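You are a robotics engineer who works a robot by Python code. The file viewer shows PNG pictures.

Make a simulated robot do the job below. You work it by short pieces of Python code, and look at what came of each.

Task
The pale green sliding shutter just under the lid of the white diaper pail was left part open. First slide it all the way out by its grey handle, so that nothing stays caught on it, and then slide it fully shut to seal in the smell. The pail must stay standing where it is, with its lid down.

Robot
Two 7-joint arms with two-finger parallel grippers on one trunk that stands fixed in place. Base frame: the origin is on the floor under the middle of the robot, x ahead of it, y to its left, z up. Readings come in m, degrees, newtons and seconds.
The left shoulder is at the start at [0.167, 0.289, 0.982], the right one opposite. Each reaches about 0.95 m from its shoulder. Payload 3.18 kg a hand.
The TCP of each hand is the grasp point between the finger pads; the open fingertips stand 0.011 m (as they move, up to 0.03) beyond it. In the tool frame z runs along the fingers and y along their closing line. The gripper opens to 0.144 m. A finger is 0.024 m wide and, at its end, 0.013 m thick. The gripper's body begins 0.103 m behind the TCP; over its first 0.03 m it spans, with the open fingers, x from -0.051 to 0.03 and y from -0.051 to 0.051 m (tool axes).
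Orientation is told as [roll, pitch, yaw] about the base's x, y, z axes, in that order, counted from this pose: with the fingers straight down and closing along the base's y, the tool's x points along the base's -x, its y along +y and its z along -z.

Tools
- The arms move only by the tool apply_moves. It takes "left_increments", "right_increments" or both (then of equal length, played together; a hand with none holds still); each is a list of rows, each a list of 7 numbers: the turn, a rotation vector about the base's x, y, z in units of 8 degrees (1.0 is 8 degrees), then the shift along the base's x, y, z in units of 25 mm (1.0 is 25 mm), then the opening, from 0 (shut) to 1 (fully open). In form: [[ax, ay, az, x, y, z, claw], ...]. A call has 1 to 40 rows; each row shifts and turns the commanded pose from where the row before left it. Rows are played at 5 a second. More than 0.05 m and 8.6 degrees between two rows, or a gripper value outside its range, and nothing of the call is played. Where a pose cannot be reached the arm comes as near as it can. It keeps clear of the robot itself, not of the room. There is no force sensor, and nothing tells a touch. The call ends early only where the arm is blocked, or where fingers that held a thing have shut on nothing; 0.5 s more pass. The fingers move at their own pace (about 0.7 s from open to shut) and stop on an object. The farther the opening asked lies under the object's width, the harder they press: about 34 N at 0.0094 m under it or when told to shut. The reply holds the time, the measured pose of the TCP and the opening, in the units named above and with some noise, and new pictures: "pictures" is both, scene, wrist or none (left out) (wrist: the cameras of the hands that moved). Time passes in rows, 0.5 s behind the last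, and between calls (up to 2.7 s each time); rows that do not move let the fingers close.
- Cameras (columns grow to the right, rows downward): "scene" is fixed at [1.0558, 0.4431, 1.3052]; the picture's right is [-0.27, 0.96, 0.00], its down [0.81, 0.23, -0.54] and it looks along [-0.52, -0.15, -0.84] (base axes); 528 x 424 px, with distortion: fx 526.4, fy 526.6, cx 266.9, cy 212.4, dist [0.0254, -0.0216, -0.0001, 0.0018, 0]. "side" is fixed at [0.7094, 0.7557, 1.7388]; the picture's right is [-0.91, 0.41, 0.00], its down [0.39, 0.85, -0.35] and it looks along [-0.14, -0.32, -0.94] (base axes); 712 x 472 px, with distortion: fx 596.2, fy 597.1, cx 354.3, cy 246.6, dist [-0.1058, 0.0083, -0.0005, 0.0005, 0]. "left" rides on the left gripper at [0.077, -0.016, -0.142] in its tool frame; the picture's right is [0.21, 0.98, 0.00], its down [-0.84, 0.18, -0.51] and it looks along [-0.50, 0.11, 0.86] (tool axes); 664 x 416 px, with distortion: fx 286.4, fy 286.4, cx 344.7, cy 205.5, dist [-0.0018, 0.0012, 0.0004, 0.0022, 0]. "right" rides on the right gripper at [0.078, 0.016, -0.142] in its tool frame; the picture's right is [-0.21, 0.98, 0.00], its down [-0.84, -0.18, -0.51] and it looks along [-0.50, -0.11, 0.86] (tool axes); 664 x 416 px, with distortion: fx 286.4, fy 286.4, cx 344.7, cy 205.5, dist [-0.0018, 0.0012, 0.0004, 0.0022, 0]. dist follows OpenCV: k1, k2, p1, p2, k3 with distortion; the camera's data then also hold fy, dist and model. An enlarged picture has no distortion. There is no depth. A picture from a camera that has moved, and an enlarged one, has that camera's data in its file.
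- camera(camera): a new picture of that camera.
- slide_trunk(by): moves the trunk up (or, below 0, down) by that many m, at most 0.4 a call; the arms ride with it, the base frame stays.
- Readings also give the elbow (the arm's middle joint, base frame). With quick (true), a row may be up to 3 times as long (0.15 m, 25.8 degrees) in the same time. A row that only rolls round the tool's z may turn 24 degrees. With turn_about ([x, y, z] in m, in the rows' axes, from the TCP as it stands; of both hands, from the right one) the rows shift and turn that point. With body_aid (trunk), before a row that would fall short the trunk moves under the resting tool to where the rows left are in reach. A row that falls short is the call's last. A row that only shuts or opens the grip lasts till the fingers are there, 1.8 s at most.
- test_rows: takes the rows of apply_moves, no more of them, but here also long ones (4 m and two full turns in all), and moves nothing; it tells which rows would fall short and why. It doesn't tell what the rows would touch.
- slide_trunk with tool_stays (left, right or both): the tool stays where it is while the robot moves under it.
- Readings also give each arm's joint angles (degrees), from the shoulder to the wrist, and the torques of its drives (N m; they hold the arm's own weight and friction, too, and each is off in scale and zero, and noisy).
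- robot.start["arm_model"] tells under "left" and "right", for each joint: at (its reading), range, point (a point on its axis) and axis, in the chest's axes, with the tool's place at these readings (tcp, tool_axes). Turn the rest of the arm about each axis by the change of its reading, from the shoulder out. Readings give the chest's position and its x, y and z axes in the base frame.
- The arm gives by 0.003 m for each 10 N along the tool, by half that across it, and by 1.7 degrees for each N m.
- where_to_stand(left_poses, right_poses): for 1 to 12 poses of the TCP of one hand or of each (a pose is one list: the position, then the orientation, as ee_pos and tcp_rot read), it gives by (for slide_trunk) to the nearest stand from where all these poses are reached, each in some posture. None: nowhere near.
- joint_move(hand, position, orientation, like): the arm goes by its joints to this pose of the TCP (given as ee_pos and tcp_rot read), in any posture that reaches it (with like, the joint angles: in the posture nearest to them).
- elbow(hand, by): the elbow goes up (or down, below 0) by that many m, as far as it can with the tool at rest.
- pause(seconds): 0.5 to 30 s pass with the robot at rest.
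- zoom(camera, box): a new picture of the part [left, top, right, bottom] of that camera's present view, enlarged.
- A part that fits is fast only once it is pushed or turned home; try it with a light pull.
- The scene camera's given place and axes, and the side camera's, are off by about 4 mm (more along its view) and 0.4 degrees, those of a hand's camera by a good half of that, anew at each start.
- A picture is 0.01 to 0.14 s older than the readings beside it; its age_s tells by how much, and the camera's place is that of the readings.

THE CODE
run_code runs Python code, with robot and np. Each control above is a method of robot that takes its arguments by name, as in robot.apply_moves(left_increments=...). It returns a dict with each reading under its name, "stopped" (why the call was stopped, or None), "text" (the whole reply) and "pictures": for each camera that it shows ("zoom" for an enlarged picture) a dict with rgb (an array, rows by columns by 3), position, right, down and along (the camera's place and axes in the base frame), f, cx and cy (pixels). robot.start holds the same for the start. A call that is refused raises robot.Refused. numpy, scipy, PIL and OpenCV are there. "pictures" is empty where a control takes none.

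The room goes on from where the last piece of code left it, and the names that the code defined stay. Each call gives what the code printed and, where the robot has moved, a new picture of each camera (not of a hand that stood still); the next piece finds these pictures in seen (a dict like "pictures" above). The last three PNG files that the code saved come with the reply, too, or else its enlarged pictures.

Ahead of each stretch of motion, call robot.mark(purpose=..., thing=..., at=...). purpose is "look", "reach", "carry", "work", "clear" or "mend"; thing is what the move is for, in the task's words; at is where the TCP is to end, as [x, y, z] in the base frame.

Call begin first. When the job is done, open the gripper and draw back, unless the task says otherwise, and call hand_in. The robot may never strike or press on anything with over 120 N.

Request:
begin()

```text
The code runs in /workdir/runs/start0.
time: 0.0
left_ee_pos: [0.3987, 0.5574, 0.7886]
left_tcp_rot: [0.1, 0.0, 0.0]
left_gripper_width: 0.1439
left_joint angles: [59.8, 129.7, -41.5, 128.8, 134.2, -72.3, 30.1]
left_joint torques: [3.51, 12.81, 7.2, -3.83, -0.16, 0.22, -0.08]
left_elbow: [0.0991, 0.5835, 1.1875]
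right_ee_pos: [0.616, 0.0396, 0.7377]
right_tcp_rot: [-0.1, 0.0, 0.0]
right_gripper_width: 0.1436
right_joint angles: [127.8, 4.6, -92.5, 85.6, -120.9, 106.7, -133.0]
right_joint torques: [22.26, 1.08, 11.51, 0.01, -0.07, 0.2, 0.15]
right_elbow: [0.5324, -0.2893, 1.0]
trunk travel left (down, up): [-0.074, 0.296]
chest position: [0.1508, 0.0003, 0.9939]
chest axes: [[0.8202, 0.0, -0.5721], [0.0, 1.0, 0.0], [0.5721, 0.0, 0.8202]]
at 0 s; pictures: scene, right, left, side
```

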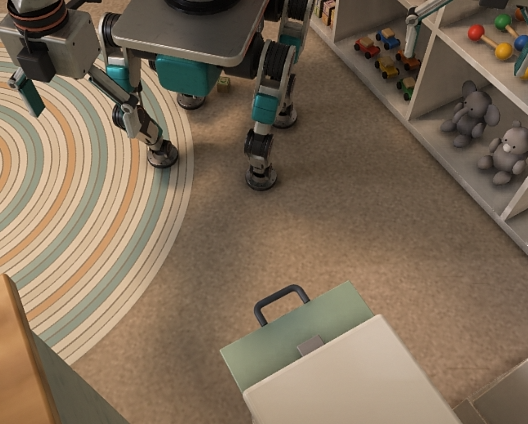

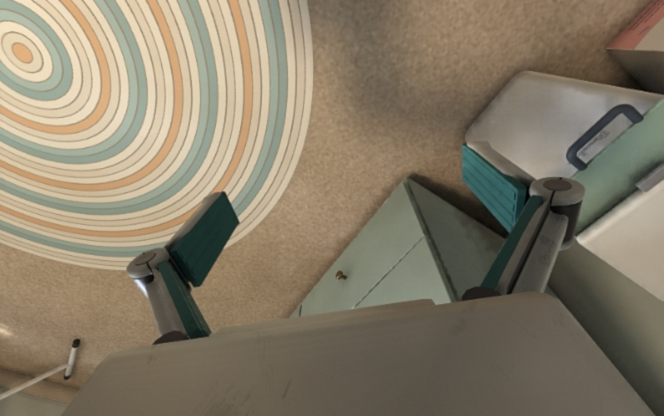

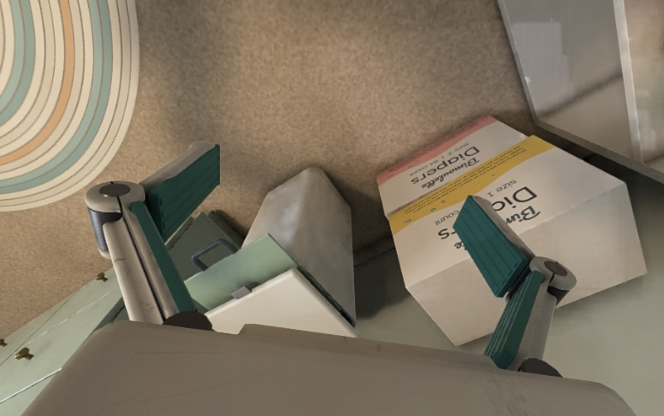

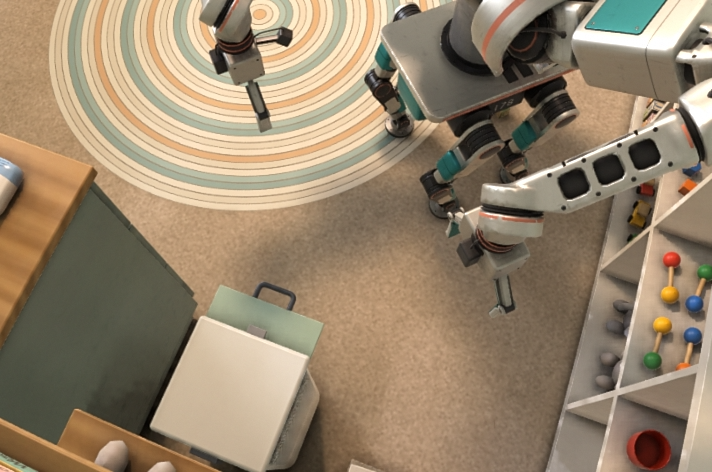

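```python
import json
from PIL import Image
print(robot.start.keys())
print(robot.start['arm_model'])
for k,p in robot.start['pictures'].items():
    print(k,{a:(b if a!='rgb' else b.shape) for a,b in p.items()})
z1=robot.zoom(camera='scene',box=[200,260,400,420])['pictures']['zoom']
z2=robot.zoom(camera='side',box=[190,260,340,380])['pictures']['zoom']
z3=robot.zoom(camera='right',box=[510,60,664,250])['pictures']['zoom']
for i,z in enumerate([z1,z2,z3]):
    Image.fromarray(z['rgb']).save(f'z{i+1}.png'); print({a:(b if a!='rgb' else b.shape) for a,b in z.items()})
```

```text
dict_keys(['stopped', 'text', 'time', 'left_ee_pos', 'left_tcp_rot', 'left_gripper_width', 'left_joint angles', 'left_joint torques', 'left_elbow', 'right_ee_pos', 'right_tcp_rot', 'right_gripper_width', 'right_joint angles', 'right_joint torques', 'right_elbow', 'trunk travel left (down, up)', 'chest position', 'chest axes', 'pictures', 'arm_model'])
{'left': {'at': [59.76, 129.67, -41.5, 128.8, 134.15, -72.28, 30.07], 'range': [[-66.0, 170.0], [-23.0, 147.0], [-147.0, 147.0], [2.0, 144.0], [-164.0, 164.0], [-164.0, 164.0], [-172.0, 172.0]], 'point': [[0.02, 0.2156, 0.0], [0.02, 0.2886, 0.0], [-0.0402, 0.3726, 0.0351], [-0.1552, 0.582, 0.1293], [-0.0469, 0.5926, 0.1558], [0.1777, 0.5578, 0.1792], [0.2092, 0.5578, 0.1341]], 'axis': [[0.0, -1.0, 0.0], [0.5037, 0.0, 0.8639], [0.5515, -0.7697, -0.3216], [0.1642, 0.4781, -0.8628], [-0.983, 0.1526, -0.1025], [-0.642, -0.7495, 0.1616], [-0.5722, -0.0003, 0.8201]], 'slides': [False, False, False, False, False, False, False], 'tcp': [0.3213, 0.5578, -0.0267], 'tool_axes': [[-0.8201, 0.0002, -0.5722], [0.0, 1.0, 0.0004], [0.5722, 0.0003, -0.8201]]}, 'right': {'at': [127.77, 4.59, -92.46, 85.57, -120.89, 106.67, -133.02], 'range': [[-66.0, 170.0], [-23.0,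 147.0], [-147.0, 147.0], [2.0, 144.0], [-164.0, 164.0], [-164.0, 164.0], [-172.0, 172.0]], 'point': [[0.02, -0.2156, 0.0], [0.02, -0.2886, 0.0], [0.1061, -0.2973, 0.0667], [0.3096, -0.2866, 0.2227], [0.3501, -0.1854, 0.2484], [0.3844, 0.0401, 0.2626], [0.4159, 0.0401, 0.2175]], 'axis': [[0.0, -1.0, 0.0], [0.6125, 0.0, -0.7905], [0.7879, -0.08, 0.6105], [-0.6092, 0.0428, 0.7918], [0.1501, 0.9867, 0.0622], [-0.2326, 0.591, -0.7724], [0.5725, 0.0001, -0.8199]], 'slides': [False, False, False, False, False, False, False], 'tcp': [0.5281, 0.0401, 0.0568], 'tool_axes': [[-0.8199, 0.0002, -0.5725], [0.0001, 1.0, 0.0002], [0.5725, 0.0001, -0.8199]]}}
scene {'position': array([1.0558, 0.4431, 1.3052]), 'right': array([-0.2689,  0.9632,  0.    ]), 'down': array([ 0.8082,  0.2257, -0.544 ]), 'along': array([-0.524 , -0.1463, -0.8391]), 'f': 526.4, 'cx': 266.9, 'cy': 212.4, 'fy': 526.6, 'dist': array([ 0.0254, -0.0216, -0.0001,  0.0018,  0.    ]), 'model': 'radial', 'age_s': 0.107, 'rgb': (424, 528, 3)}
right {'position': array([0.5383, 0.0559, 0.8807]), 'right': array([ 2.098e-01,  9.777e-01, -8.000e-04]), 'down': array([ 0.842 , -0.1803,  0.5086]), 'along': array([ 0.4972, -0.1074, -0.861 ]), 'f': 286.4, 'cx': 344.7, 'cy': 205.5, 'fy': 286.4, 'dist': array([-0.0018,  0.0012,  0.0004,  0.0022,  0.    ]), 'model': 'radial', 'age_s': 0.11, 'rgb': (416, 664, 3)}
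left {'position': array([0.321 , 0.5409, 0.9305]), 'right': array([-2.084e-01,  9.780e-01,  7.000e-04]), 'down': array([0.8422, 0.1792, 0.5085]), 'along': array([ 0.4973,  0.1065, -0.861 ]), 'f': 286.4, 'cx': 344.7, 'cy': 205.5, 'fy': 286.4, 'dist': array([-0.0018,  0.0012,  0.0004,  0.0022,  0.    ]), 'model': 'radial', 'age_s': 0.088, 'rgb': (416, 664, 3)}
side {'position': array([0.7094, 0.7557, 1.7388]), 'right': array([-0.911 ,  0.4124,  0.    ]), 'down': array([ 0.3868,  0.8544, -0.347 ]), 'along': array([-0.1431, -0.3161, -0.9379]), 'f': 596.2, 'cx': 354.3, 'cy': 246.6, 'fy': 597.1, 'dist': array([-0.1058,  0.0083, -0.0005,  0.0005,  0.    ]), 'model': 'radial', 'age_s': 0.096, 'rgb': (472, 712, 3)}
{'position': array([1.0558, 0.4431, 1.3052]), 'right': array([-0.2689,  0.9632,  0.    ]), 'down': array([ 0.8082,  0.2257, -0.544 ]), 'along': array([-0.524 , -0.1463, -0.8391]), 'f': 1392.2, 'cx': 176.9, 'cy': -124.0, 'age_s': 0.107, 'rgb': (425, 528, 3)}
{'position': array([0.7094, 0.7557, 1.7388]), 'right': array([-0.911 ,  0.4124,  0.    ]), 'down': array([ 0.3868,  0.8544, -0.347 ]), 'along': array([-0.1431, -0.3161, -0.9379]), 'f': 2325.3, 'cx': 708.8, 'cy': -52.4, 'age_s': 0.096, 'rgb': (475, 712, 3)}
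{'position': array([0.5383, 0.0559, 0.8807]), 'right': array([ 2.098e-01,  9.777e-01, -8.000e-04]), 'down': array([ 0.842 , -0.1803,  0.5086]), 'along': array([ 0.4972, -0.1074, -0.861 ]), 'f': 626.6, 'cx': -100.7, 'cy': 317.9, 'age_s': 0.11, 'rgb': (415, 664, 3)}
at 0 s; pictures: z1.png, z2.png, z3.png
```

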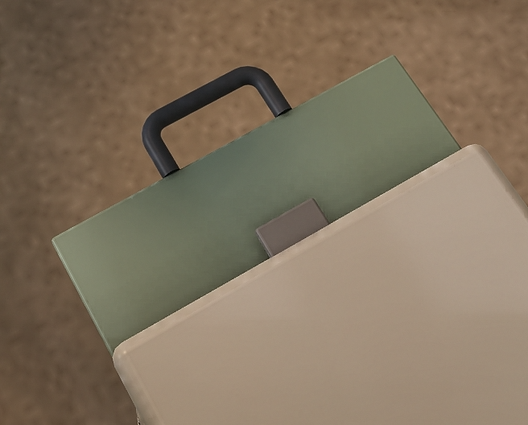

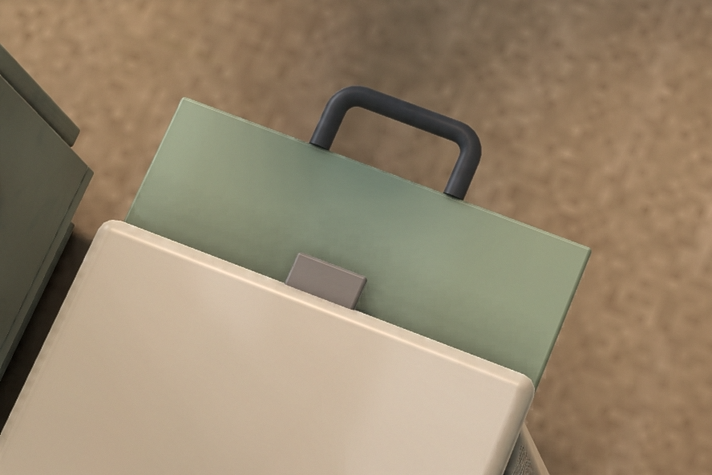

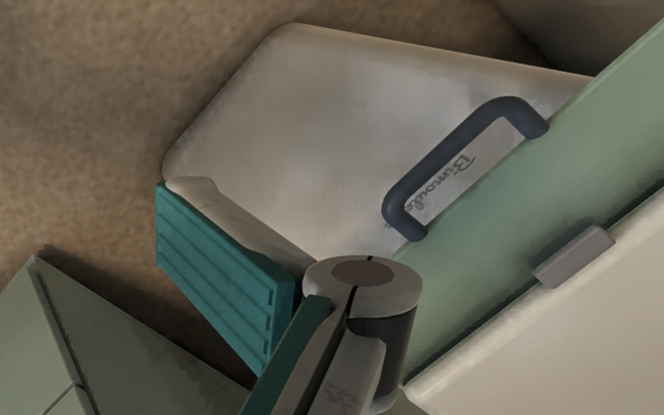

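```python
import cv2
def ray(p,uv):
    fy=p.get('fy',p['f'])
    if 'dist' in p:
        K=np.array([[p['f'],0,p['cx']],[0,fy,p['cy']],[0,0,1.]])
        x,y=cv2.undistortPoints(np.array([[uv]],float),K,np.array(p['dist']))[0,0]
    else: x,y=(uv[0]-p['cx'])/p['f'],(uv[1]-p['cy'])/fy
    d=p['right']*x+p['down']*y+p['along']
    return np.array(p['position']),d/np.linalg.norm(d)
def tri(*obs):
    A=np.zeros((3,3));b=np.zeros(3);R=[ray(*o) for o in obs]
    for o,d in R:
        M=np.eye(3)-np.outer(d,d);A+=M;b+=M@o
    X=np.linalg.solve(A,b)
    return X,[round(float(np.linalg.norm(np.cross(X-o,d))),4) for o,d in R]
def proj(p,X):
    v=np.array(X)-p['position'];c=np.array([v@p['right'],v@p['down'],v@p['along']])
    K=np.array([[p['f'],0,p['cx']],[0,p.get('fy',p['f']),p['cy']],[0,0,1.]])
    return cv2.projectPoints(c[None],np.zeros(3),np.zeros(3),K,np.array(p.get('dist',np.zeros(5)),float))[0][0,0]
def onz(p,uv,z):
    o,d=ray(p,uv);return o+d*(z-o[2])/d[2]
np.set_printoptions(precision=4,suppress=True)
z4=robot.zoom(camera='left',box=[170,210,330,320])['pictures']['zoom']
Image.fromarray(z4['rgb']).save('z4.png')
print('cornerR',tri((z1,(52,240)),(z2,(183,97))))
print('cornerL',tri((z1,(394,56)),(z2,(591,249))))
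print('legR',tri((z1,(171,174)),(z2,(320,147)),(z3,(420,236))))
print('legL',tri((z1,(283,112)),(z2,(455,196)),(z3,(540,131))))
print('bendR',tri((z1,(152,124)),(z2,(347,96)),(z3,(392,203))))
print('bendL',tri((z1,(254,75)),(z2,(468,137)),(z3,(507,105))))
print('tabR',tri((z1,(257,229)),(z2,(299,253)),(z3,(532,271))))
print('tabL',tri((z1,(314,198)),(z2,(367,278)),(z3,(595,225))))
print('lidR',tri((z1,(115,352)),(z2,(108,222))))
print('lidL',tri((z1,(477,145)),(z2,(532,380))))
```

```text
cornerR (array([0.8218, 0.3021, 0.5097]), [0.0002, 0.0002])
cornerL (array([0.6507, 0.4721, 0.5069]), [0.0, 0.0])
legR (array([0.7644, 0.3559, 0.5022]), [0.0028, 0.0015, 0.0041])
legL (array([0.7073, 0.4122, 0.5022]), [0.0028, 0.0015, 0.0041])
bendR (array([0.738 , 0.3352, 0.5018]), [0.0045, 0.0017, 0.0039])
bendL (array([0.6877, 0.3871, 0.5039]), [0.0034, 0.0011, 0.0029])
tabR (array([0.7925, 0.4137, 0.5243]), [0.0046, 0.0013, 0.004])
tabL (array([0.7656, 0.4413, 0.5251]), [0.0042, 0.0005, 0.0044])
lidR (array([0.8789, 0.3593, 0.5346]), [0.0005, 0.0005])
lidL (array([0.7072, 0.5289, 0.5324]), [0.0001, 0.0001])
at 0 s; pictures: z4.png
```

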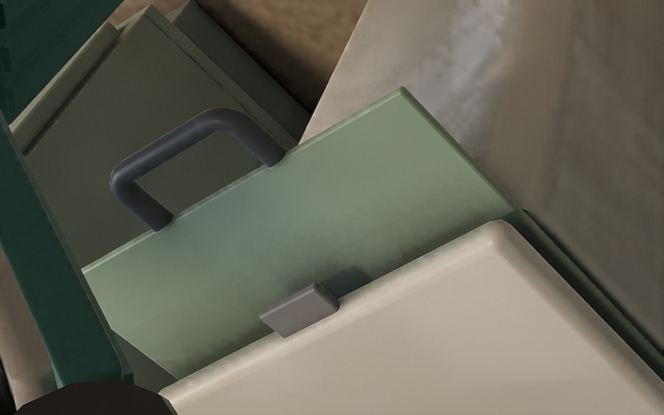

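```python
P={}
P['cornerL']=[(z1,(394,56)),(z2,(591,249)),(z4,(403,87))]
P['legR']=[(z1,(171,174)),(z2,(320,147)),(z3,(420,236)),(z4,(163,224))]
P['legL']=[(z1,(283,112)),(z2,(455,196)),(z3,(540,131)),(z4,(277,159))]
P['bendR']=[(z1,(152,124)),(z2,(347,96)),(z3,(392,203)),(z4,(120,180))]
P['bendL']=[(z1,(254,75)),(z2,(468,137)),(z3,(507,105)),(z4,(220,117))]
P['tabR']=[(z1,(257,229)),(z2,(299,253)),(z3,(532,271)),(z4,(260,317))]
P['tabL']=[(z1,(314,198)),(z2,(367,278)),(z3,(595,225)),(z4,(317,282))]
for k,o in P.items():
    print(k,tri(*o),'| fixed only',tri(*o[:2]), '| fixed+left',tri(o[0],o[1],o[-1]), '| hands', tri(*o[-2:]))
z5=robot.zoom(camera='side',box=[130,270,350,472])['pictures']['zoom']
z6=robot.zoom(camera='left',box=[170,150,400,345])['pictures']['zoom']
Image.fromarray(z5['rgb']).save('z5.png');Image.fromarray(z6['rgb']).save('z6.png')
```

```text
cornerL (array([0.6509, 0.4714, 0.5076]), [0.0007, 0.0009, 0.0016]) | fixed only (array([0.6507, 0.4721, 0.5069]), [0.0, 0.0]) | fixed+left (array([0.6509, 0.4714, 0.5076]), [0.0007, 0.0009, 0.0016]) | hands (array([0.6508, 0.471 , 0.5076]), [0.0012, 0.0012])
legR (array([0.7648, 0.3552, 0.5054]), [0.003, 0.0032, 0.0041, 0.0033]) | fixed only (array([0.7633, 0.358 , 0.5057]), [0.0004, 0.0004]) | fixed+left (array([0.7637, 0.3573, 0.5094]), [0.001, 0.0022, 0.0029]) | hands (array([0.7673, 0.3521, 0.5048]), [0.0015, 0.0015])
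legL (array([0.7081, 0.4117, 0.505 ]), [0.0028, 0.0029, 0.0042, 0.0028]) | fixed only (array([0.7062, 0.4138, 0.5054]), [0.0006, 0.0006]) | fixed+left (array([0.707 , 0.4135, 0.5093]), [0.0005, 0.0019, 0.0019]) | hands (array([0.7114, 0.4096, 0.5032]), [0.0015, 0.0015])
bendR (array([0.7385, 0.3346, 0.5052]), [0.0046, 0.0026, 0.0046, 0.0033]) | fixed only (array([0.7389, 0.3394, 0.5138]), [0.0007, 0.0007]) | fixed+left (array([0.7378, 0.3372, 0.5104]), [0.0013, 0.0022, 0.0029]) | hands (array([0.7407, 0.3312, 0.5041]), [0.002, 0.002])
bendL (array([0.6879, 0.3859, 0.506 ]), [0.0044, 0.0009, 0.0028, 0.0032]) | fixed only (array([0.6881, 0.3893, 0.5105]), [0.0014, 0.0014]) | fixed+left (array([0.6873, 0.3873, 0.5089]), [0.0032, 0.0003, 0.0035]) | hands (array([0.6887, 0.3827, 0.5063]), [0.0004, 0.0004])
tabR (array([0.7934, 0.4132, 0.5292]), [0.0045, 0.0023, 0.0059, 0.0049]) | fixed only (array([0.7926, 0.417 , 0.5359]), [0.0005, 0.0005]) | fixed+left (array([0.7925, 0.4157, 0.536 ]), [0.0009, 0.0017, 0.0026]) | hands (array([0.7966, 0.4103, 0.5276]), [0.0041, 0.0041])
tabL (array([0.7661, 0.4407, 0.5278]), [0.0043, 0.0018, 0.0048, 0.0028]) | fixed only (array([0.7652, 0.4438, 0.5336]), [0.0002, 0.0002]) | fixed+left (array([0.7649, 0.4426, 0.5325]), [0.0012, 0.0012, 0.0023]) | hands (array([0.7697, 0.4384, 0.5256]), [0.0019, 0.0019])
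at 0 s; pictures: z5.png, z6.png
```

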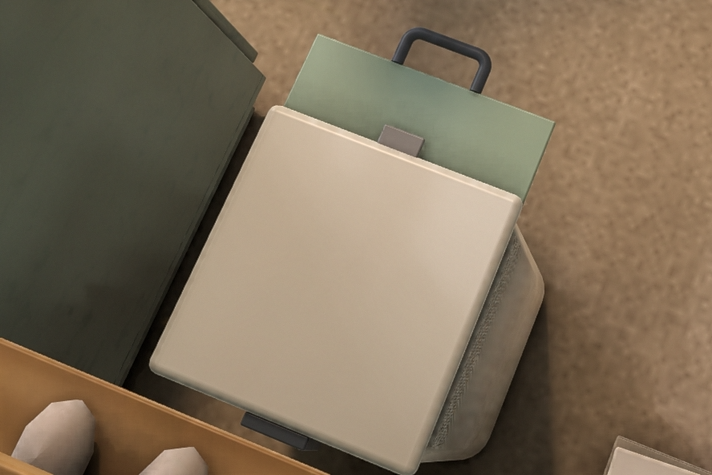

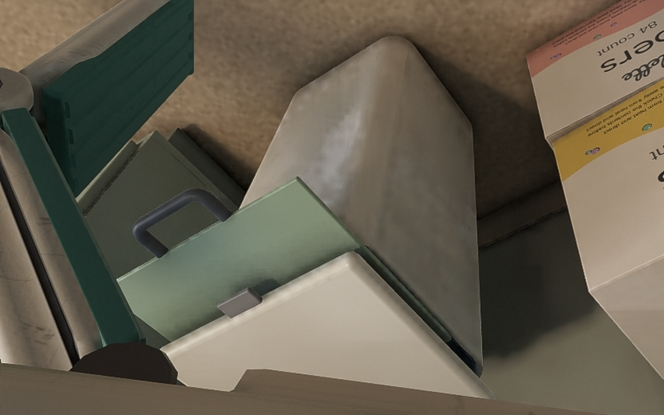

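```python
def rect(p,c,ex,ey,z,xr,yr,res=0.0004):
    xs=np.arange(xr[0],xr[1],res);ys=np.arange(yr[0],yr[1],res)
    X,Y=np.meshgrid(xs,ys)
    W=np.array([c[0],c[1],z])+X[...,None]*ex+Y[...,None]*ey
    v=W-p['position'];a=v@p['along']
    u=(v@p['right'])/a*p['f']+p['cx'];w=(v@p['down'])/a*p.get('fy',p['f'])+p['cy']
    return cv2.remap(p['rgb'],u.astype('f4'),w.astype('f4'),cv2.INTER_CUBIC)
ang=np.radians(45.2)
nin=np.array([np.cos(ang),np.sin(ang),0]);tl=np.array([-np.sin(ang),np.cos(ang),0])
c0=np.array([0.7362,0.3871])
ims=[]
for p in (z1,z2,z4):
    im=rect(p,c0,tl,nin,0.506,(-0.14,0.14),(-0.06,0.04)).copy()
    for k in range(0,700,25): im[::4,k]=255
    for k in range(0,250,25): im[k,::4]=255
    im[:,350]=(255,0,0);im[150,:]=(255,0,0)
    ims.append(im)
Image.fromarray(np.vstack(ims)).save('r.png')
for nm,p,a,b,z in [('front z1',z1,(52,240),(394,56),.508),('front z2',z2,(183,97),(591,249),.508),('sideR z2',z2,(183,97),(126,220),.508),('sideL z2',z2,(591,249),(536,387),.508),('sideR z1',z1,(52,240),(113,355),.508),('sideL z1',z1,(394,56),(461,149),.508),('lid R z5',z5,(269,110),(150,364),.533),('lid L z5',z5,(521,208),(417,468),.525)]:
    A,B=onz(p,a,z),onz(p,b,z);d=B-A
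    print(nm,A,B,round(np.linalg.norm(d),4),round(np.degrees(np.arctan2(d[1],d[0])),2))
z7=robot.zoom(camera='left',box=[260,235,370,340])['pictures']['zoom']
z8=robot.zoom(camera='right',box=[560,140,664,260])['pictures']['zoom']
Image.fromarray(z7['rgb']).save('z7.png');Image.fromarray(z8['rgb']).save('z8.png')
```

```text
front z1 [0.8214 0.302  0.508 ] [0.6513 0.4721 0.508 ] 0.2405 134.99
front z2 [0.8219 0.3013 0.508 ] [0.6508 0.4724 0.508 ] 0.2419 135.01
sideR z2 [0.8219 0.3013 0.508 ] [0.8736 0.354  0.508 ] 0.0738 45.52
sideL z2 [0.6508 0.4724 0.508 ] [0.7066 0.5284 0.508 ] 0.0791 45.13
sideR z1 [0.8214 0.302  0.508 ] [0.8743 0.3554 0.508 ] 0.0752 45.25
sideL z1 [0.6513 0.4721 0.508 ] [0.7014 0.5228 0.508 ] 0.0713 45.3
lid R z5 [0.8847 0.3603 0.533 ] [1.0501 0.5282 0.533 ] 0.2357 45.44
lid L z5 [0.7103 0.5352 0.525 ] [0.8738 0.6991 0.525 ] 0.2315 45.06
at 0 s; pictures: r.png, z7.png, z8.png
```

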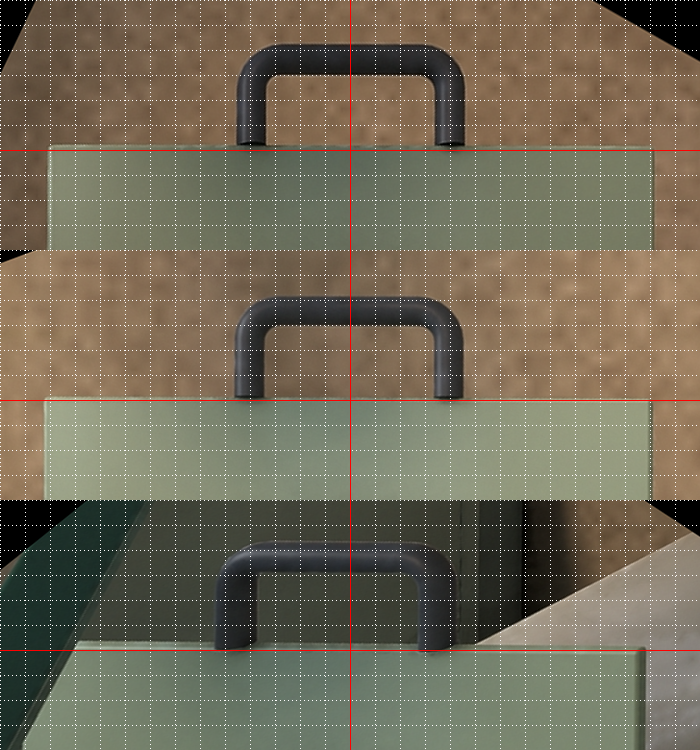

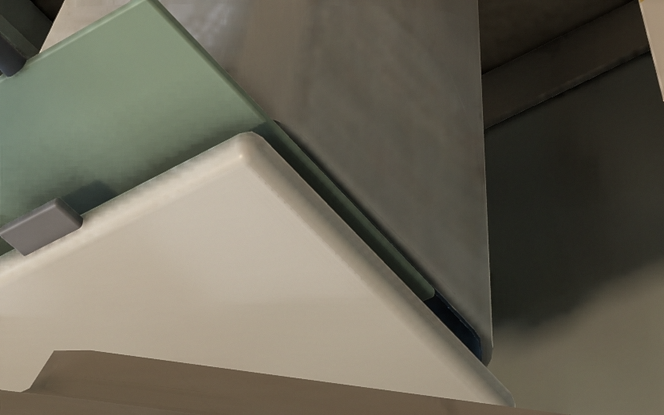

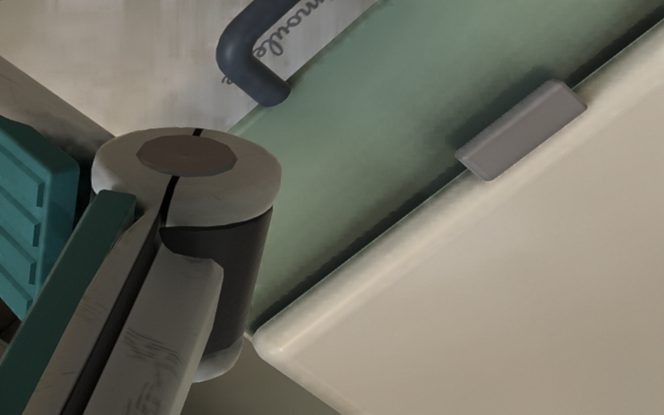

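```python
from scipy.spatial.transform import Rotation as Ro
ang=np.radians(45.15)
nin=np.array([np.cos(ang),np.sin(ang),0]);tl=np.array([-np.sin(ang),np.cos(ang),0])
C0=np.array([c0[0],c0[1],0])
def loc(X): return np.array([(X-C0)@nin,(X-C0)@tl,X[2]])
def onlat(p,uv,l):
    o,d=ray(p,uv);return o+d*(l-(o-C0)@tl)/(d@tl)
print('front corner',loc(onz(z6,(299,177),.508)))
print('rear end',loc(onz(z7,(431,297),.508)),loc(onlat(z7,(431,297),.118)),loc(onlat(z7,(436,291),.118)))
print('pail rear',loc(onlat(z7,(480,340),.118)))
print('lid rear',loc(onlat(z7,(514,400),.118)),'lid front',loc(onlat(z7,(252,133),.118)))
for k in ('tabR','tabL'): print(k,loc(tri(*P[k])[0]),loc(tri(*P[k][:2])[0]))
print('lid',loc(np.array([0.8789, 0.3593, 0.5346])),loc(np.array([0.7072, 0.5289, 0.5324])))
R0=np.diag([-1.,1,-1])
def Rof(rpy): return Ro.from_euler('xyz',rpy,degrees=True)
def grasp_rot(tilt): return Ro.from_rotvec(-tl*np.radians(tilt))*Ro.from_euler('z',np.degrees(ang)-90,degrees=True)
def rows(p0,r0,p1,r1,n,g0,g1,ease=True):
    t=np.linspace(0,1,n+1);s=(3*t**2-2*t**3) if ease else t
    rv=(r1*r0.inv()).as_rotvec(degrees=True)
    return [[*(rv*(s[i+1]-s[i])/8),*((np.array(p1)-p0)*(s[i+1]-s[i])/0.025),float(g0+(g1-g0)*s[i+1])] for i in range(n)]
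bar=C0-0.0363*nin+[0,0,0.505]
print('bar',bar)
p0=np.array(robot.start['left_ee_pos']);r0=Rof(robot.start['left_tcp_rot'])
for tilt in (35,45,55):
    rg=grasp_rot(tilt);M=rg.as_matrix()@R0;tz=M[:,2]
    g=bar-0.015*tz;pre=g-0.07*tz
    rr=rows(p0,r0,pre,rg,16,1,.3)+rows(pre,rg,g,rg,3,.3,.3,False)+rows(g,rg,g-.16*nin,rg,6,.1,.1,False)+rows(g-.16*nin,rg,g+.085*nin,rg,8,.1,.1,False)
    print(tilt,rg.as_euler('xyz',degrees=True),M.T)
    print(robot.test_rows(left_increments=[list(map(float,r)) for r in rr])['text'])
```

```text
front corner [-0.0008  0.1195  0.508 ]
rear end [0.2425 0.1126 0.508 ] [0.2346 0.118  0.5159] [0.2394 0.118  0.5086]
pail rear [0.2846 0.118  0.5111]
lid rear [0.3198 0.118  0.5282] lid front [0.0804 0.118  0.5265]
tabR [ 0.0589 -0.0222  0.5292] [ 0.061  -0.0189  0.5359]
tabL [0.0591 0.0166 0.5278] [0.0607 0.0195 0.5336]
lid [ 0.0809 -0.1208  0.5346] [0.0801 0.1206 0.5324]
bar [0.7106 0.3614 0.505 ]
35 [ 35.     0.   -44.85] [[-0.709   0.7053 -0.    ]
 [ 0.5777  0.5807  0.5736]
 [ 0.4045  0.4066 -0.8192]]
left hand would fall short: row 23, 24, 25 (row 23: joint 1, 2 at its end (1 is at the shoulder); short by 0.01 m and 0.0 degrees; another posture of the arm reaches the last pose; with body_aid the robot looks for a place from which the rows are in reach)
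45 [ 45.     0.   -44.85] [[-0.709   0.7053  0.    ]
 [ 0.4987  0.5013  0.7071]
 [ 0.4987  0.5013 -0.7071]]
left hand would fall short: row 20, 21, 22, 23, 24, 25 (row 20: joint 1, 2 at its end (1 is at the shoulder); short by 0.007 m and 0.0 degrees; another posture of the arm reaches the last pose; with body_aid the robot looks for a place from which the rows are in reach)
55 [ 55.     0.   -44.85] [[-0.709   0.7053 -0.    ]
 [ 0.4045  0.4066  0.8192]
 [ 0.5777  0.5807 -0.5736]]
left hand would fall short: row 14, 15, 16, 20, 21, 22, 23, 24, 25 (row 14: joint 1, 2 at its end (1 is at the shoulder); short by 0.006 m and 1.0 degrees; another posture of the arm reaches the last pose; with body_aid the robot looks for a place from which the rows are in reach)
at 0 s; pictures: scene, side
```

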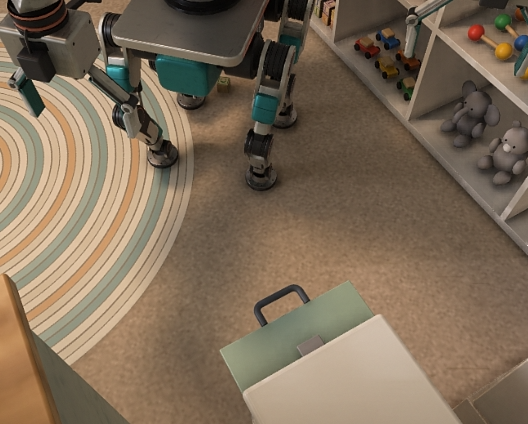

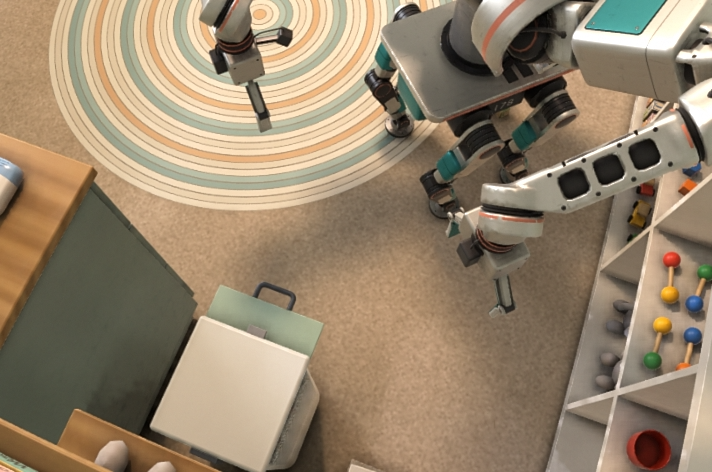

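```python
from scipy.optimize import least_squares
AM=robot.start['arm_model']
def fk(q,side='left',st=robot.start):
    m=AM[side];R=np.eye(3);t=np.zeros(3);pts=[];axs=[]
    for i in range(7):
        p=np.array(m['point'][i]);a=np.array(m['axis'][i]);a=a/np.linalg.norm(a)
        pts.append(R@p+t);axs.append(R@a)
        Ri=Ro.from_rotvec(a*np.radians(q[i]-m['at'][i])).as_matrix()
        t=R@(p-Ri@p)+t;R=R@Ri
    C=np.array(st['chest axes']).T;cp=np.array(st['chest position'])
    return C@(R@m['tcp']+t)+cp,C@R@np.array(m['tool_axes']).T,[C@p+cp for p in pts],[C@a for a in axs]
q0=np.array(robot.start['left_joint angles'])
print(fk(q0)[:2],fk(q0)[2][3])
lo,hi=np.array(AM['left']['range']).T
def swivel(pts):
    s,e,w=pts[1],pts[3],pts[5];u=(w-s)/np.linalg.norm(w-s)
    up=np.array([0,0,1.])-u*u[2];up/=np.linalg.norm(up);out=np.cross(up,u)
    return np.degrees(np.arctan2((e-s)@out,(e-s)@up))
print('swivel',swivel(fk(q0)[2]))
def ik(p,rg,sw,qi):
    M=rg.as_matrix()@R0
    def f(q):
        X,R,pts,_=fk(q)
        return np.r_[(X-p)*10,Ro.from_matrix(R@M.T).as_rotvec(),np.radians(swivel(pts)-sw)]
    r=least_squares(f,qi);return r.x,r.cost
for tilt in (25,35,45):
    rg=grasp_rot(tilt);tz=(rg.as_matrix()@R0)[:,2];g=bar-0.015*tz
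    for sw in (40,60,80,100,120):
        q=q0.copy()
        for d in (0.085,0,-0.08,-0.15):
            q,c=ik(g+d*nin,rg,sw,q)
            print(tilt,sw,d,np.round(q),round(c,5),'LIM' if ((q<lo)|(q>hi)).any() else '',fk(q)[2][3])
```

```text
(array([0.399 , 0.5581, 0.7885]), array([[-1.    , -0.0008,  0.0004],
       [-0.0008,  1.    ,  0.0002],
       [-0.0004,  0.0002, -1.    ]])) [0.0973 0.5822 1.1888]
swivel 54.273083923551525
25 40 0.085 [-48. 151.  33.  80.  88. -49.  34.] 0.0 LIM [0.4942 0.4513 0.9973]
25 40 0 [-45. 154.  31.  95.  80. -55.  54.] 0.0 LIM [0.5003 0.4352 1.0166]
25 40 -0.08 [-43. 159.  30. 105.  77. -61.  71.] 0.0 LIM [0.5116 0.403  1.0258]
25 40 -0.15 [-43. 166.  31. 112.  78. -65.  84.] 0.0 LIM [0.5227 0.3596 1.0289]
25 60 0.085 [-58. 142.  54.  80.  81. -64.  32.] 0.0  [0.468  0.4936 0.9487]
25 60 0 [-55. 143.  51.  95.  77. -71.  50.] 0.0  [0.4727 0.4882 0.9607]
25 60 -0.08 [-54. 147.  48. 105.  77. -78.  66.] 0.0 LIM [0.4868 0.4652 0.9661]
25 60 -0.15 [-54. 154.  47. 112.  78. -83.  80.] 0.0 LIM [0.5043 0.4291 0.9676]
25 80 0.085 [ 107.   43. -100.   80.   75.  -78.   29.] 0.0  [0.439  0.5145 0.8891]
25 80 0 [ 108.   43. -104.   95.   74.  -86.   46.] 0.0  [0.4382 0.5167 0.8922]
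25 80 -0.08 [ 109.   40. -109.  105.   75.  -94.   62.] 0.0  [0.4502 0.502  0.893 ]
25 80 -0.15 [ 111.   35. -113.  112.   77. -100.   76.] 0.0  [0.469  0.4741 0.8925]
25 100 0.085 [ 90.  42. -73.  80.  68. -90.  24.] 0.0  [0.4107 0.5117 0.8256]
25 100 0 [  89.   43.  -77.   95.   69. -100.   40.] 0.0  [0.4011 0.5173 0.8193]
25 100 -0.08 [  89.   42.  -83.  105.   71. -109.   56.] 0.0  [0.4062 0.5089 0.8151]
25 100 -0.15 [  91.   38.  -89.  112.   75. -116.   71.] 0.0  [0.4212 0.4893 0.8126]
25 120 0.085 [  76.   36.  -49.   80.   59. -100.   17.] 0.0  [0.3865 0.4853 0.766 ]
25 120 0 [  72.   37.  -52.   95.   62. -111.   33.] 0.0  [0.3658 0.4899 0.7508]
25 120 -0.08 [  71.   37.  -58.  105.   66. -121.   48.] 0.0  [0.36   0.4851 0.742 ]
25 120 -0.15 [  72.   35.  -66.  112.   70. -130.   64.] 0.0  [0.3664 0.4728 0.7375]
35 40 0.085 [-49. 153.  32.  85.  72. -58.  54.] 0.0 LIM [0.499  0.4418 0.9885]
35 40 0 [-47. 157.  31.  98.  71. -66.  71.] 0.0 LIM [0.5087 0.4172 1.0025]
35 40 -0.08 [-47. 164.  30. 107.  74. -74.  86.] 0.0 LIM [0.5212 0.3756 1.0079]
35 40 -0.15 [-47. 172.  31. 112.  78. -79.  98.] 0.0 LIM [0.53   0.3232 1.0088]
35 60 0.085 [-60. 143.  53.  85.  68. -71.  48.] 0.0  [0.4706 0.4878 0.9386]
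35 60 0 [-58. 146.  50.  98.  69. -81.  65.] 0.0  [0.4804 0.4737 0.947 ]
35 60 -0.08 [-57. 152.  47. 107.  72. -90.  80.] 0.0 LIM [0.4977 0.4414 0.95  ]
35 60 -0.15 [-57. 159.  45. 112.  77. -96.  93.] 0.0 LIM [0.5151 0.3958 0.9501]
35 80 0.085 [ 105.   42. -102.   85.   63.  -83.   41.] 0.0  [0.4373 0.5113 0.8772]
35 80 0 [ 106.   41. -107.   98.   65.  -94.   58.] 0.0  [0.4425 0.5057 0.8791]
35 80 -0.08 [ 108.   37. -112.  107.   69. -104.   74.] 0.0  [0.4592 0.4827 0.8789]
35 80 -0.15 [ 109.   30. -117.  112.   75. -112.   89.] 0.0  [0.4801 0.4461 0.8781]
35 100 0.085 [ 87.  42. -75.  85.  55. -93.  33.] 0.0  [0.4032 0.5096 0.812 ]
35 100 0 [  87.   42.  -80.   98.   59. -105.   49.] 0.0  [0.3997 0.5092 0.8067]
35 100 -0.08 [  88.   39.  -87.  107.   64. -117.   66.] 0.0  [0.4104 0.4946 0.8034]
35 100 -0.15 [  91.   34.  -95.  112.   71. -127.   82.] 0.0  [0.4293 0.468  0.8015]
35 120 0.085 [  73.   36.  -50.   85.   46. -100.   23.] 0.0  [0.3725 0.4829 0.7507]
35 120 0 [  69.   36.  -55.   98.   50. -112.   38.] 0.0  [0.3572 0.4838 0.7387]
35 120 -0.08 [  70.   35.  -63.  107.   56. -125.   55.] 0.0  [0.3571 0.4756 0.7323]
35 120 -0.15 [  72.   32.  -72.  112.   64. -137.   72.] 0.0  [0.3687 0.4588 0.7294]
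45 40 0.085 [-53. 155.  32.  87.  64. -69.  70.] 0.0 LIM [0.5049 0.4279 0.9701]
45 40 0 [-51. 161.  31.  98.  68. -80.  85.] 0.0 LIM [0.5167 0.3953 0.9798]
45 40 -0.08 [-51. 169.  30. 106.  74. -88.  98.] 0.0 LIM [0.5282 0.345  0.9824]
45 40 -0.15 [-51. 178.  30. 110.  81. -92. 109.] 0.0 LIM [0.5326 0.2854 0.9821]
45 60 0.085 [-63. 145.  52.  87.  59. -81.  62.] 0.0  [0.4747 0.4764 0.9209]
45 60 0 [-61. 149.  49.  98.  64. -93.  77.] 0.0 LIM [0.4881 0.4545 0.9266]
45 60 -0.08 [ -61.  157.   46.  106.   72. -103.   93.] 0.0 LIM [0.5063 0.4134 0.9278]
45 60 -0.15 [ -60.  165.   43.  110.   80. -110.  106.] 0.0 LIM [0.5213 0.3598 0.9272]
45 80 0.085 [ 102.   40. -103.   87.   53.  -90.   52.] 0.0  [0.4377 0.5022 0.8606]
45 80 0 [ 103.   38. -109.   98.   58. -104.   69.] 0.0  [0.4474 0.4898 0.8614]
45 80 -0.08 [ 105.   32. -115.  106.   67. -116.   85.] 0.0  [0.4668 0.459  0.8608]
45 80 -0.15 [ 107.   24. -120.  110.   77. -126.  101.] 0.0  [0.4876 0.4147 0.8598]
45 100 0.085 [ 85.  41. -77.  87.  44. -97.  41.] 0.0  [0.3983 0.5022 0.7964]
45 100 0 [  85.   40.  -83.   98.   50. -111.   57.] 0.0  [0.3996 0.4969 0.7921]
45 100 -0.08 [  87.   36.  -92.  106.   59. -125.   75.] 0.0  [0.4143 0.4764 0.7895]
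45 100 -0.15 [  90.   30. -100.  110.   71. -138.   94.] 0.0  [0.4353 0.4434 0.7881]
45 120 0.085 [ 70.  35. -53.  87.  33. -99.  28.] 0.0  [0.3612 0.4765 0.7361]
45 120 0 [  68.   35.  -59.   98.   38. -114.   43.] 0.0  [0.3504 0.4749 0.7269]
45 120 -0.08 [  69.   33.  -68.  106.   46. -129.   61.] 0.0  [0.3553 0.4635 0.7224]
45 120 -0.15 [  72.   30.  -79.  110.   58. -144.   81.] 0.0  [0.3708 0.4424 0.7208]
at 0 s; pictures: none, as the robot has not moved
```

```python
tilt=40
rg=grasp_rot(tilt);Mg=rg.as_matrix()@R0;tz=Mg[:,2];g=bar-0.015*tz;pre=g-0.06*tz
for sw in (80,90,100):
    qp,c=ik(pre,rg,sw,np.array([90,42,-80,98,59,-105,49.]));print(sw,np.round(qp),c)
    for s in np.linspace(0,1,11):
        X,R,pts,_=fk(q0+(qp-q0)*s);u=(pre-p0)/np.linalg.norm(pre-p0)
        print(' ',round(s,1),X,R[:,2],'wrist',pts[5],'elb',pts[3],'off',round(np.linalg.norm(np.cross(X-p0,u)),3))
q=qp
for d in (0.085,0,-0.08,-0.15):
    q,c=ik(g+d*nin,rg,90,q);print(d,np.round(q),fk(q)[2][5])
print([p for p in fk(robot.start['right_joint angles'],'right')[2]])
Image.fromarray(seen['side']['rgb']).resize((1424,944)).save('side.png')
```

```text
80 [ 111.   40. -110.  108.   70. -109.   72.] 5.92198080669529e-18
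  0.0 [0.399  0.5581 0.7885] [ 0.0004  0.0002 -1.    ] wrist [0.399  0.5581 1.0395] elb [0.0973 0.5822 1.1888] off 0.001
  0.1 [0.4003 0.5647 0.7432] [-0.0208 -0.031  -0.9993] wrist [0.4056 0.5725 0.994 ] elb [0.1024 0.6138 1.1365] off 0.041
  0.2 [0.4075 0.5606 0.6956] [-0.0488 -0.0465 -0.9977] wrist [0.4198 0.5724 0.9461] elb [0.1183 0.6366 1.0834] off 0.077
  0.3 [0.421  0.5473 0.6495] [-0.0771 -0.0407 -0.9962] wrist [0.4404 0.5576 0.8996] elb [0.1443 0.6501 1.0325] off 0.106
  0.4 [0.4407 0.5268 0.608 ] [-0.0972 -0.0094 -0.9952] wrist [0.4652 0.5292 0.8578] elb [0.1793 0.6541 0.9864] off 0.126
  0.5 [0.4666 0.501  0.5734] [-0.0984  0.0484 -0.994 ] wrist [0.4914 0.4889 0.823 ] elb [0.2214 0.6485 0.9475] off 0.135
  0.6 [0.4986 0.4719 0.5478] [-0.0696  0.1296 -0.9891] wrist [0.5161 0.4394 0.7961] elb [0.2684 0.6339 0.9175] off 0.134
  0.7 [0.5365 0.4405 0.5327] [-0.0011  0.2258 -0.9742] wrist [0.5369 0.3838 0.7772] elb [0.3179 0.6107 0.8974] off 0.121
  0.8 [0.5799 0.4067 0.5293] [ 0.112   0.3238 -0.9395] wrist [0.5519 0.3254 0.7652] elb [0.367  0.5798 0.8878] off 0.095
  0.9 [0.6275 0.3695 0.539 ] [ 0.2674  0.4065 -0.8737] wrist [0.5604 0.2674 0.7583] elb [0.4133 0.542  0.8883] off 0.054
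  1.0 [0.6766 0.3272 0.5625] [ 0.4533  0.4557 -0.7661] wrist [0.5629 0.2128 0.7548] elb [0.4544 0.4984 0.8981] off 0.0
90 [ 101.   41.  -97.  108.   68. -115.   68.] 7.71456709655878e-24
  0.0 [0.399  0.5581 0.7885] [ 0.0004  0.0002 -1.    ] wrist [0.399  0.5581 1.0395] elb [0.0973 0.5822 1.1888] off 0.001
  0.1 [0.4012 0.567  0.7459] [-0.0265 -0.0133 -0.9996] wrist [0.4079 0.5704 0.9968] elb [0.1049 0.6131 1.1391] off 0.039
  0.2 [0.409  0.5673 0.7012] [-0.0552 -0.0117 -0.9984] wrist [0.4229 0.5703 0.9519] elb [0.1211 0.6356 1.0881] off 0.075
  0.3 [0.4229 0.5594 0.6574] [-0.08    0.0086 -0.9968] wrist [0.443  0.5574 0.9077] elb [0.1457 0.6493 1.0382] off 0.103
  0.4 [0.4431 0.5443 0.6172] [-0.0931  0.0493 -0.9944] wrist [0.4665 0.5321 0.8668] elb [0.1776 0.654  0.9916] off 0.124
  0.5 [0.4698 0.5229 0.5829] [-0.086   0.1099 -0.9902] wrist [0.4915 0.4954 0.8315] elb [0.2157 0.6496 0.9501] off 0.135
  0.6 [0.5028 0.4958 0.5566] [-0.0501  0.1866 -0.9812] wrist [0.5154 0.449  0.8029] elb [0.2582 0.6363 0.9153] off 0.135
  0.7 [0.5415 0.4632 0.54  ] [ 0.0216  0.2718 -0.9621] wrist [0.5362 0.3951 0.7816] elb [0.3032 0.6147 0.8882] off 0.122
  0.8 [0.585  0.4249 0.5347] [ 0.1323  0.3542 -0.9258] wrist [0.5518 0.336  0.7672] elb [0.3487 0.5853 0.8696] off 0.096
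  0.9 [0.631  0.3799 0.542 ] [ 0.2794  0.4202 -0.8633] wrist [0.561  0.2744 0.7587] elb [0.3927 0.5489 0.8597] off 0.055
  1.0 [0.6766 0.3272 0.5625] [ 0.4533  0.4557 -0.7661] wrist [0.5629 0.2128 0.7548] elb [0.433  0.5066 0.8582] off 0.0
100 [  90.   42.  -84.  108.   64. -121.   64.] 8.984885525706955e-28
  0.0 [0.399  0.5581 0.7885] [ 0.0004  0.0002 -1.    ] wrist [0.399  0.5581 1.0395] elb [0.0973 0.5822 1.1888] off 0.001
  0.1 [0.403  0.5684 0.7479] [-0.0307  0.0024 -0.9995] wrist [0.4108 0.5678 0.9988] elb [0.108  0.6128 1.1408] off 0.038
  0.2 [0.4124 0.5716 0.7056] [-0.0584  0.0194 -0.9981] wrist [0.4272 0.5668 0.9561] elb [0.1255 0.6353 1.0911] off 0.072
  0.3 [0.4277 0.5676 0.6638] [-0.0776  0.0522 -0.9956] wrist [0.4473 0.5545 0.9137] elb [0.1495 0.6491 1.0414] off 0.101
  0.4 [0.4492 0.5563 0.6249] [-0.0822  0.1009 -0.9915] wrist [0.4699 0.531  0.8738] elb [0.1793 0.6539 0.9936] off 0.122
  0.5 [0.477  0.5377 0.591 ] [-0.0658  0.1632 -0.9844] wrist [0.4936 0.4968 0.8381] elb [0.214  0.6497 0.9492] off 0.133
  0.6 [0.5106 0.5118 0.5642] [-0.0224  0.235  -0.9717] wrist [0.5163 0.4529 0.8082] elb [0.2522 0.6367 0.9097] off 0.134
  0.7 [0.5493 0.4782 0.5464] [ 0.0521  0.3093 -0.9495] wrist [0.5363 0.4006 0.7848] elb [0.2925 0.6153 0.8762] off 0.122
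  0.8 [0.5916 0.4365 0.5393] [ 0.1591  0.3774 -0.9123] wrist [0.5518 0.3418 0.7683] elb [0.3333 0.5859 0.8496] off 0.096
  0.9 [0.6351 0.3863 0.5443] [ 0.2956  0.4294 -0.8534] wrist [0.561  0.2785 0.7586] elb [0.3731 0.5495 0.8302] off 0.056
  1.0 [0.6766 0.3272 0.5625] [ 0.4533  0.4557 -0.7661] wrist [0.5629 0.2128 0.7548] elb [0.4101 0.507  0.8183] off 0.0
0.085 [ 95.  42. -89.  86.  54. -91.  42.] [0.65   0.3004 0.7088]
0 [  95.   41.  -95.   98.   58. -104.   59.] [0.5901 0.2401 0.7089]
-0.08 [  97.   37. -102.  107.   65. -116.   75.] [0.5337 0.1834 0.7089]
-0.15 [  99.   30. -108.  111.   74. -126.   92.] [0.4843 0.1338 0.7089]
[array([ 0.1672, -0.2153,  0.9825]), array([ 0.1672, -0.2883,  0.9825]), array([ 0.276, -0.297,  0.988]), array([ 0.5321, -0.2864,  0.9996]), array([ 0.58  , -0.1852,  0.9975]), array([0.6162, 0.0404, 0.9893]), array([0.6163, 0.0403, 0.9343])]
at 0 s; pictures: side.png
```

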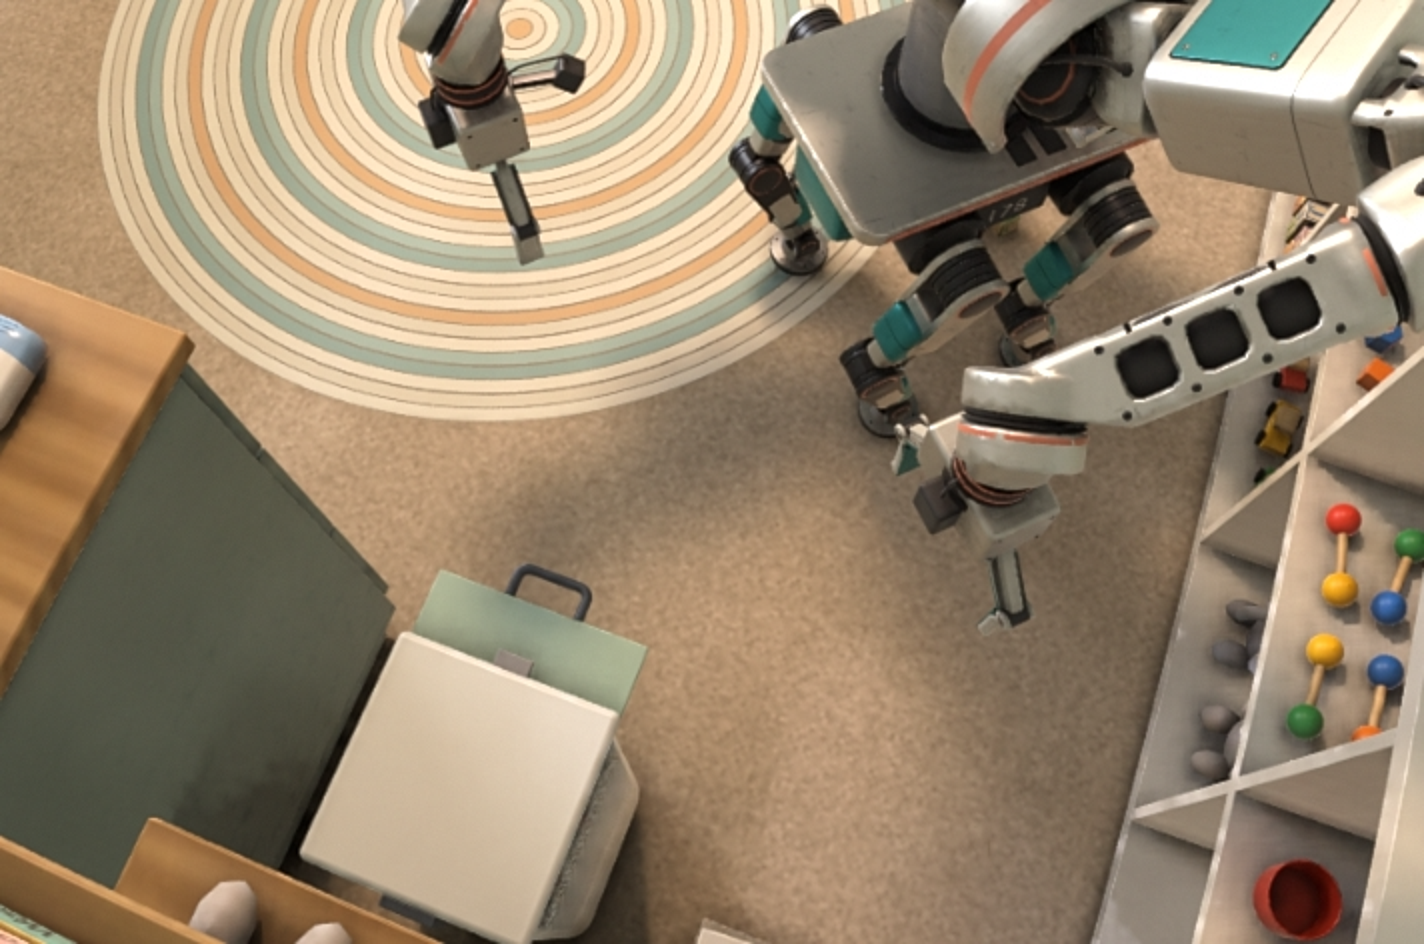

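```python
def grasp_rot2(tilt,lean):
    r=grasp_rot(tilt);M=r.as_matrix()@R0
    return Ro.from_rotvec(-M[:,1]*np.radians(lean))*r
F=lambda rr:[list(map(float,r)) for r in rr]
for tilt,lean in ((35,20),(40,20),(35,25),(40,25),(35,30)):
    rg=grasp_rot2(tilt,lean);M=rg.as_matrix()@R0;tz=M[:,2]
    g=bar-0.012*tz;pre=g-0.06*tz
    rr=rows(p0,r0,pre,rg,14,1,.3)+rows(pre,rg,g,rg,3,.3,.3,False)+rows(g,rg,g-.16*nin,rg,8,.1,.1,False)+rows(g-.16*nin,rg,g+.085*nin,rg,8,.1,.1,False)
    print(tilt,lean,rg.as_euler('xyz',degrees=True),tz,'wrist',loc(g-.251*tz))
    print(robot.test_rows(left_increments=F(rr))['text'])
S=robot.start['pictures']['side']
print([onz(S,uv,0) for uv in ((546,470),(634,100))])
```

```text
35 20 [ 36.6915 -16.2701 -56.642 ] [ 0.6226  0.1409 -0.7698] wrist [-0.1781  0.09    0.7074]
every row is in reach
40 20 [ 41.7633 -15.1889 -58.0178] [ 0.6685  0.187  -0.7198] wrist [-0.1952  0.09    0.6943]
left hand would fall short: row 25 (row 25: joint 1, 2 at its end (1 is at the shoulder); short by 0.007 m and 0.0 degrees; another posture of the arm reaches the last pose; with body_aid the robot looks for a place from which the rows are in reach)
35 25 [ 37.6894 -20.2544 -59.824 ] [ 0.6662  0.0705 -0.7424] wrist [-0.173   0.1111  0.7003]
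every row is in reach
40 25 [ 42.7949 -18.8895 -61.5354] [ 0.7105  0.115  -0.6943] wrist [-0.1895  0.1111  0.6876]
every row is in reach
35 30 [ 38.9566 -24.1782 -63.1725] [ 0.7048 -0.0005 -0.7094] wrist [-0.1669  0.1315  0.6916]
every row is in reach
[array([0.2303, 0.9969, 0.    ]), array([-0.6844,  0.0749,  0.    ])]
at 0 s; pictures: scene, side
```

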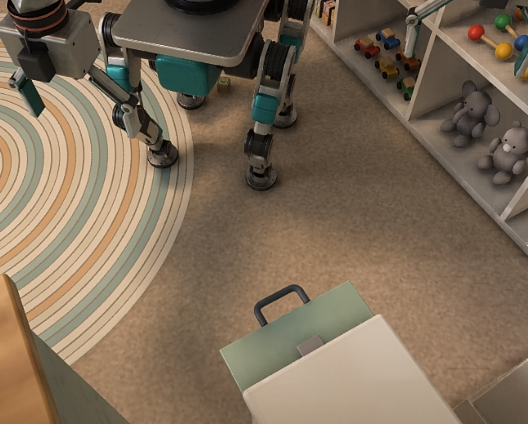

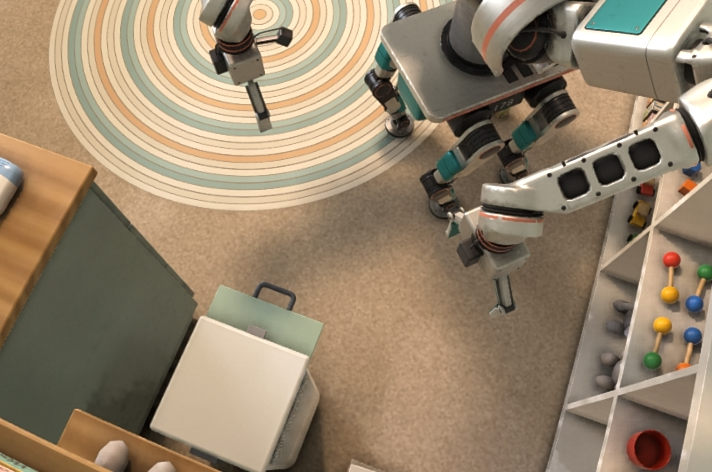

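```python
za=robot.zoom(camera='scene',box=[0,30,180,175])['pictures']['zoom']
zb=robot.zoom(camera='side',box=[420,190,560,330])['pictures']['zoom']
def mark_pts(p,pts,fn):
    im=p['rgb'].copy()
    for X in pts:
        u=proj(p,X);cv2.circle(im,(int(round(u[0])),int(round(u[1]))),2,(255,0,0),-1)
    Image.fromarray(im).save(fn)
pr=np.array(robot.start['right_ee_pos'])
mark_pts(za,[pr+[0.012,s*(0.072+t),z] for s in(-1,1) for t in (0,.013,.02) for z in (-.011,.009,.029)],'za.png')
mark_pts(zb,[p0+[0.012,s*(0.072+t),z] for s in(-1,1) for t in (0,.013,.02) for z in (-.011,.009,.029)],'zb.png')
```

```text
at 0 s; pictures: za.png, zb.png
```

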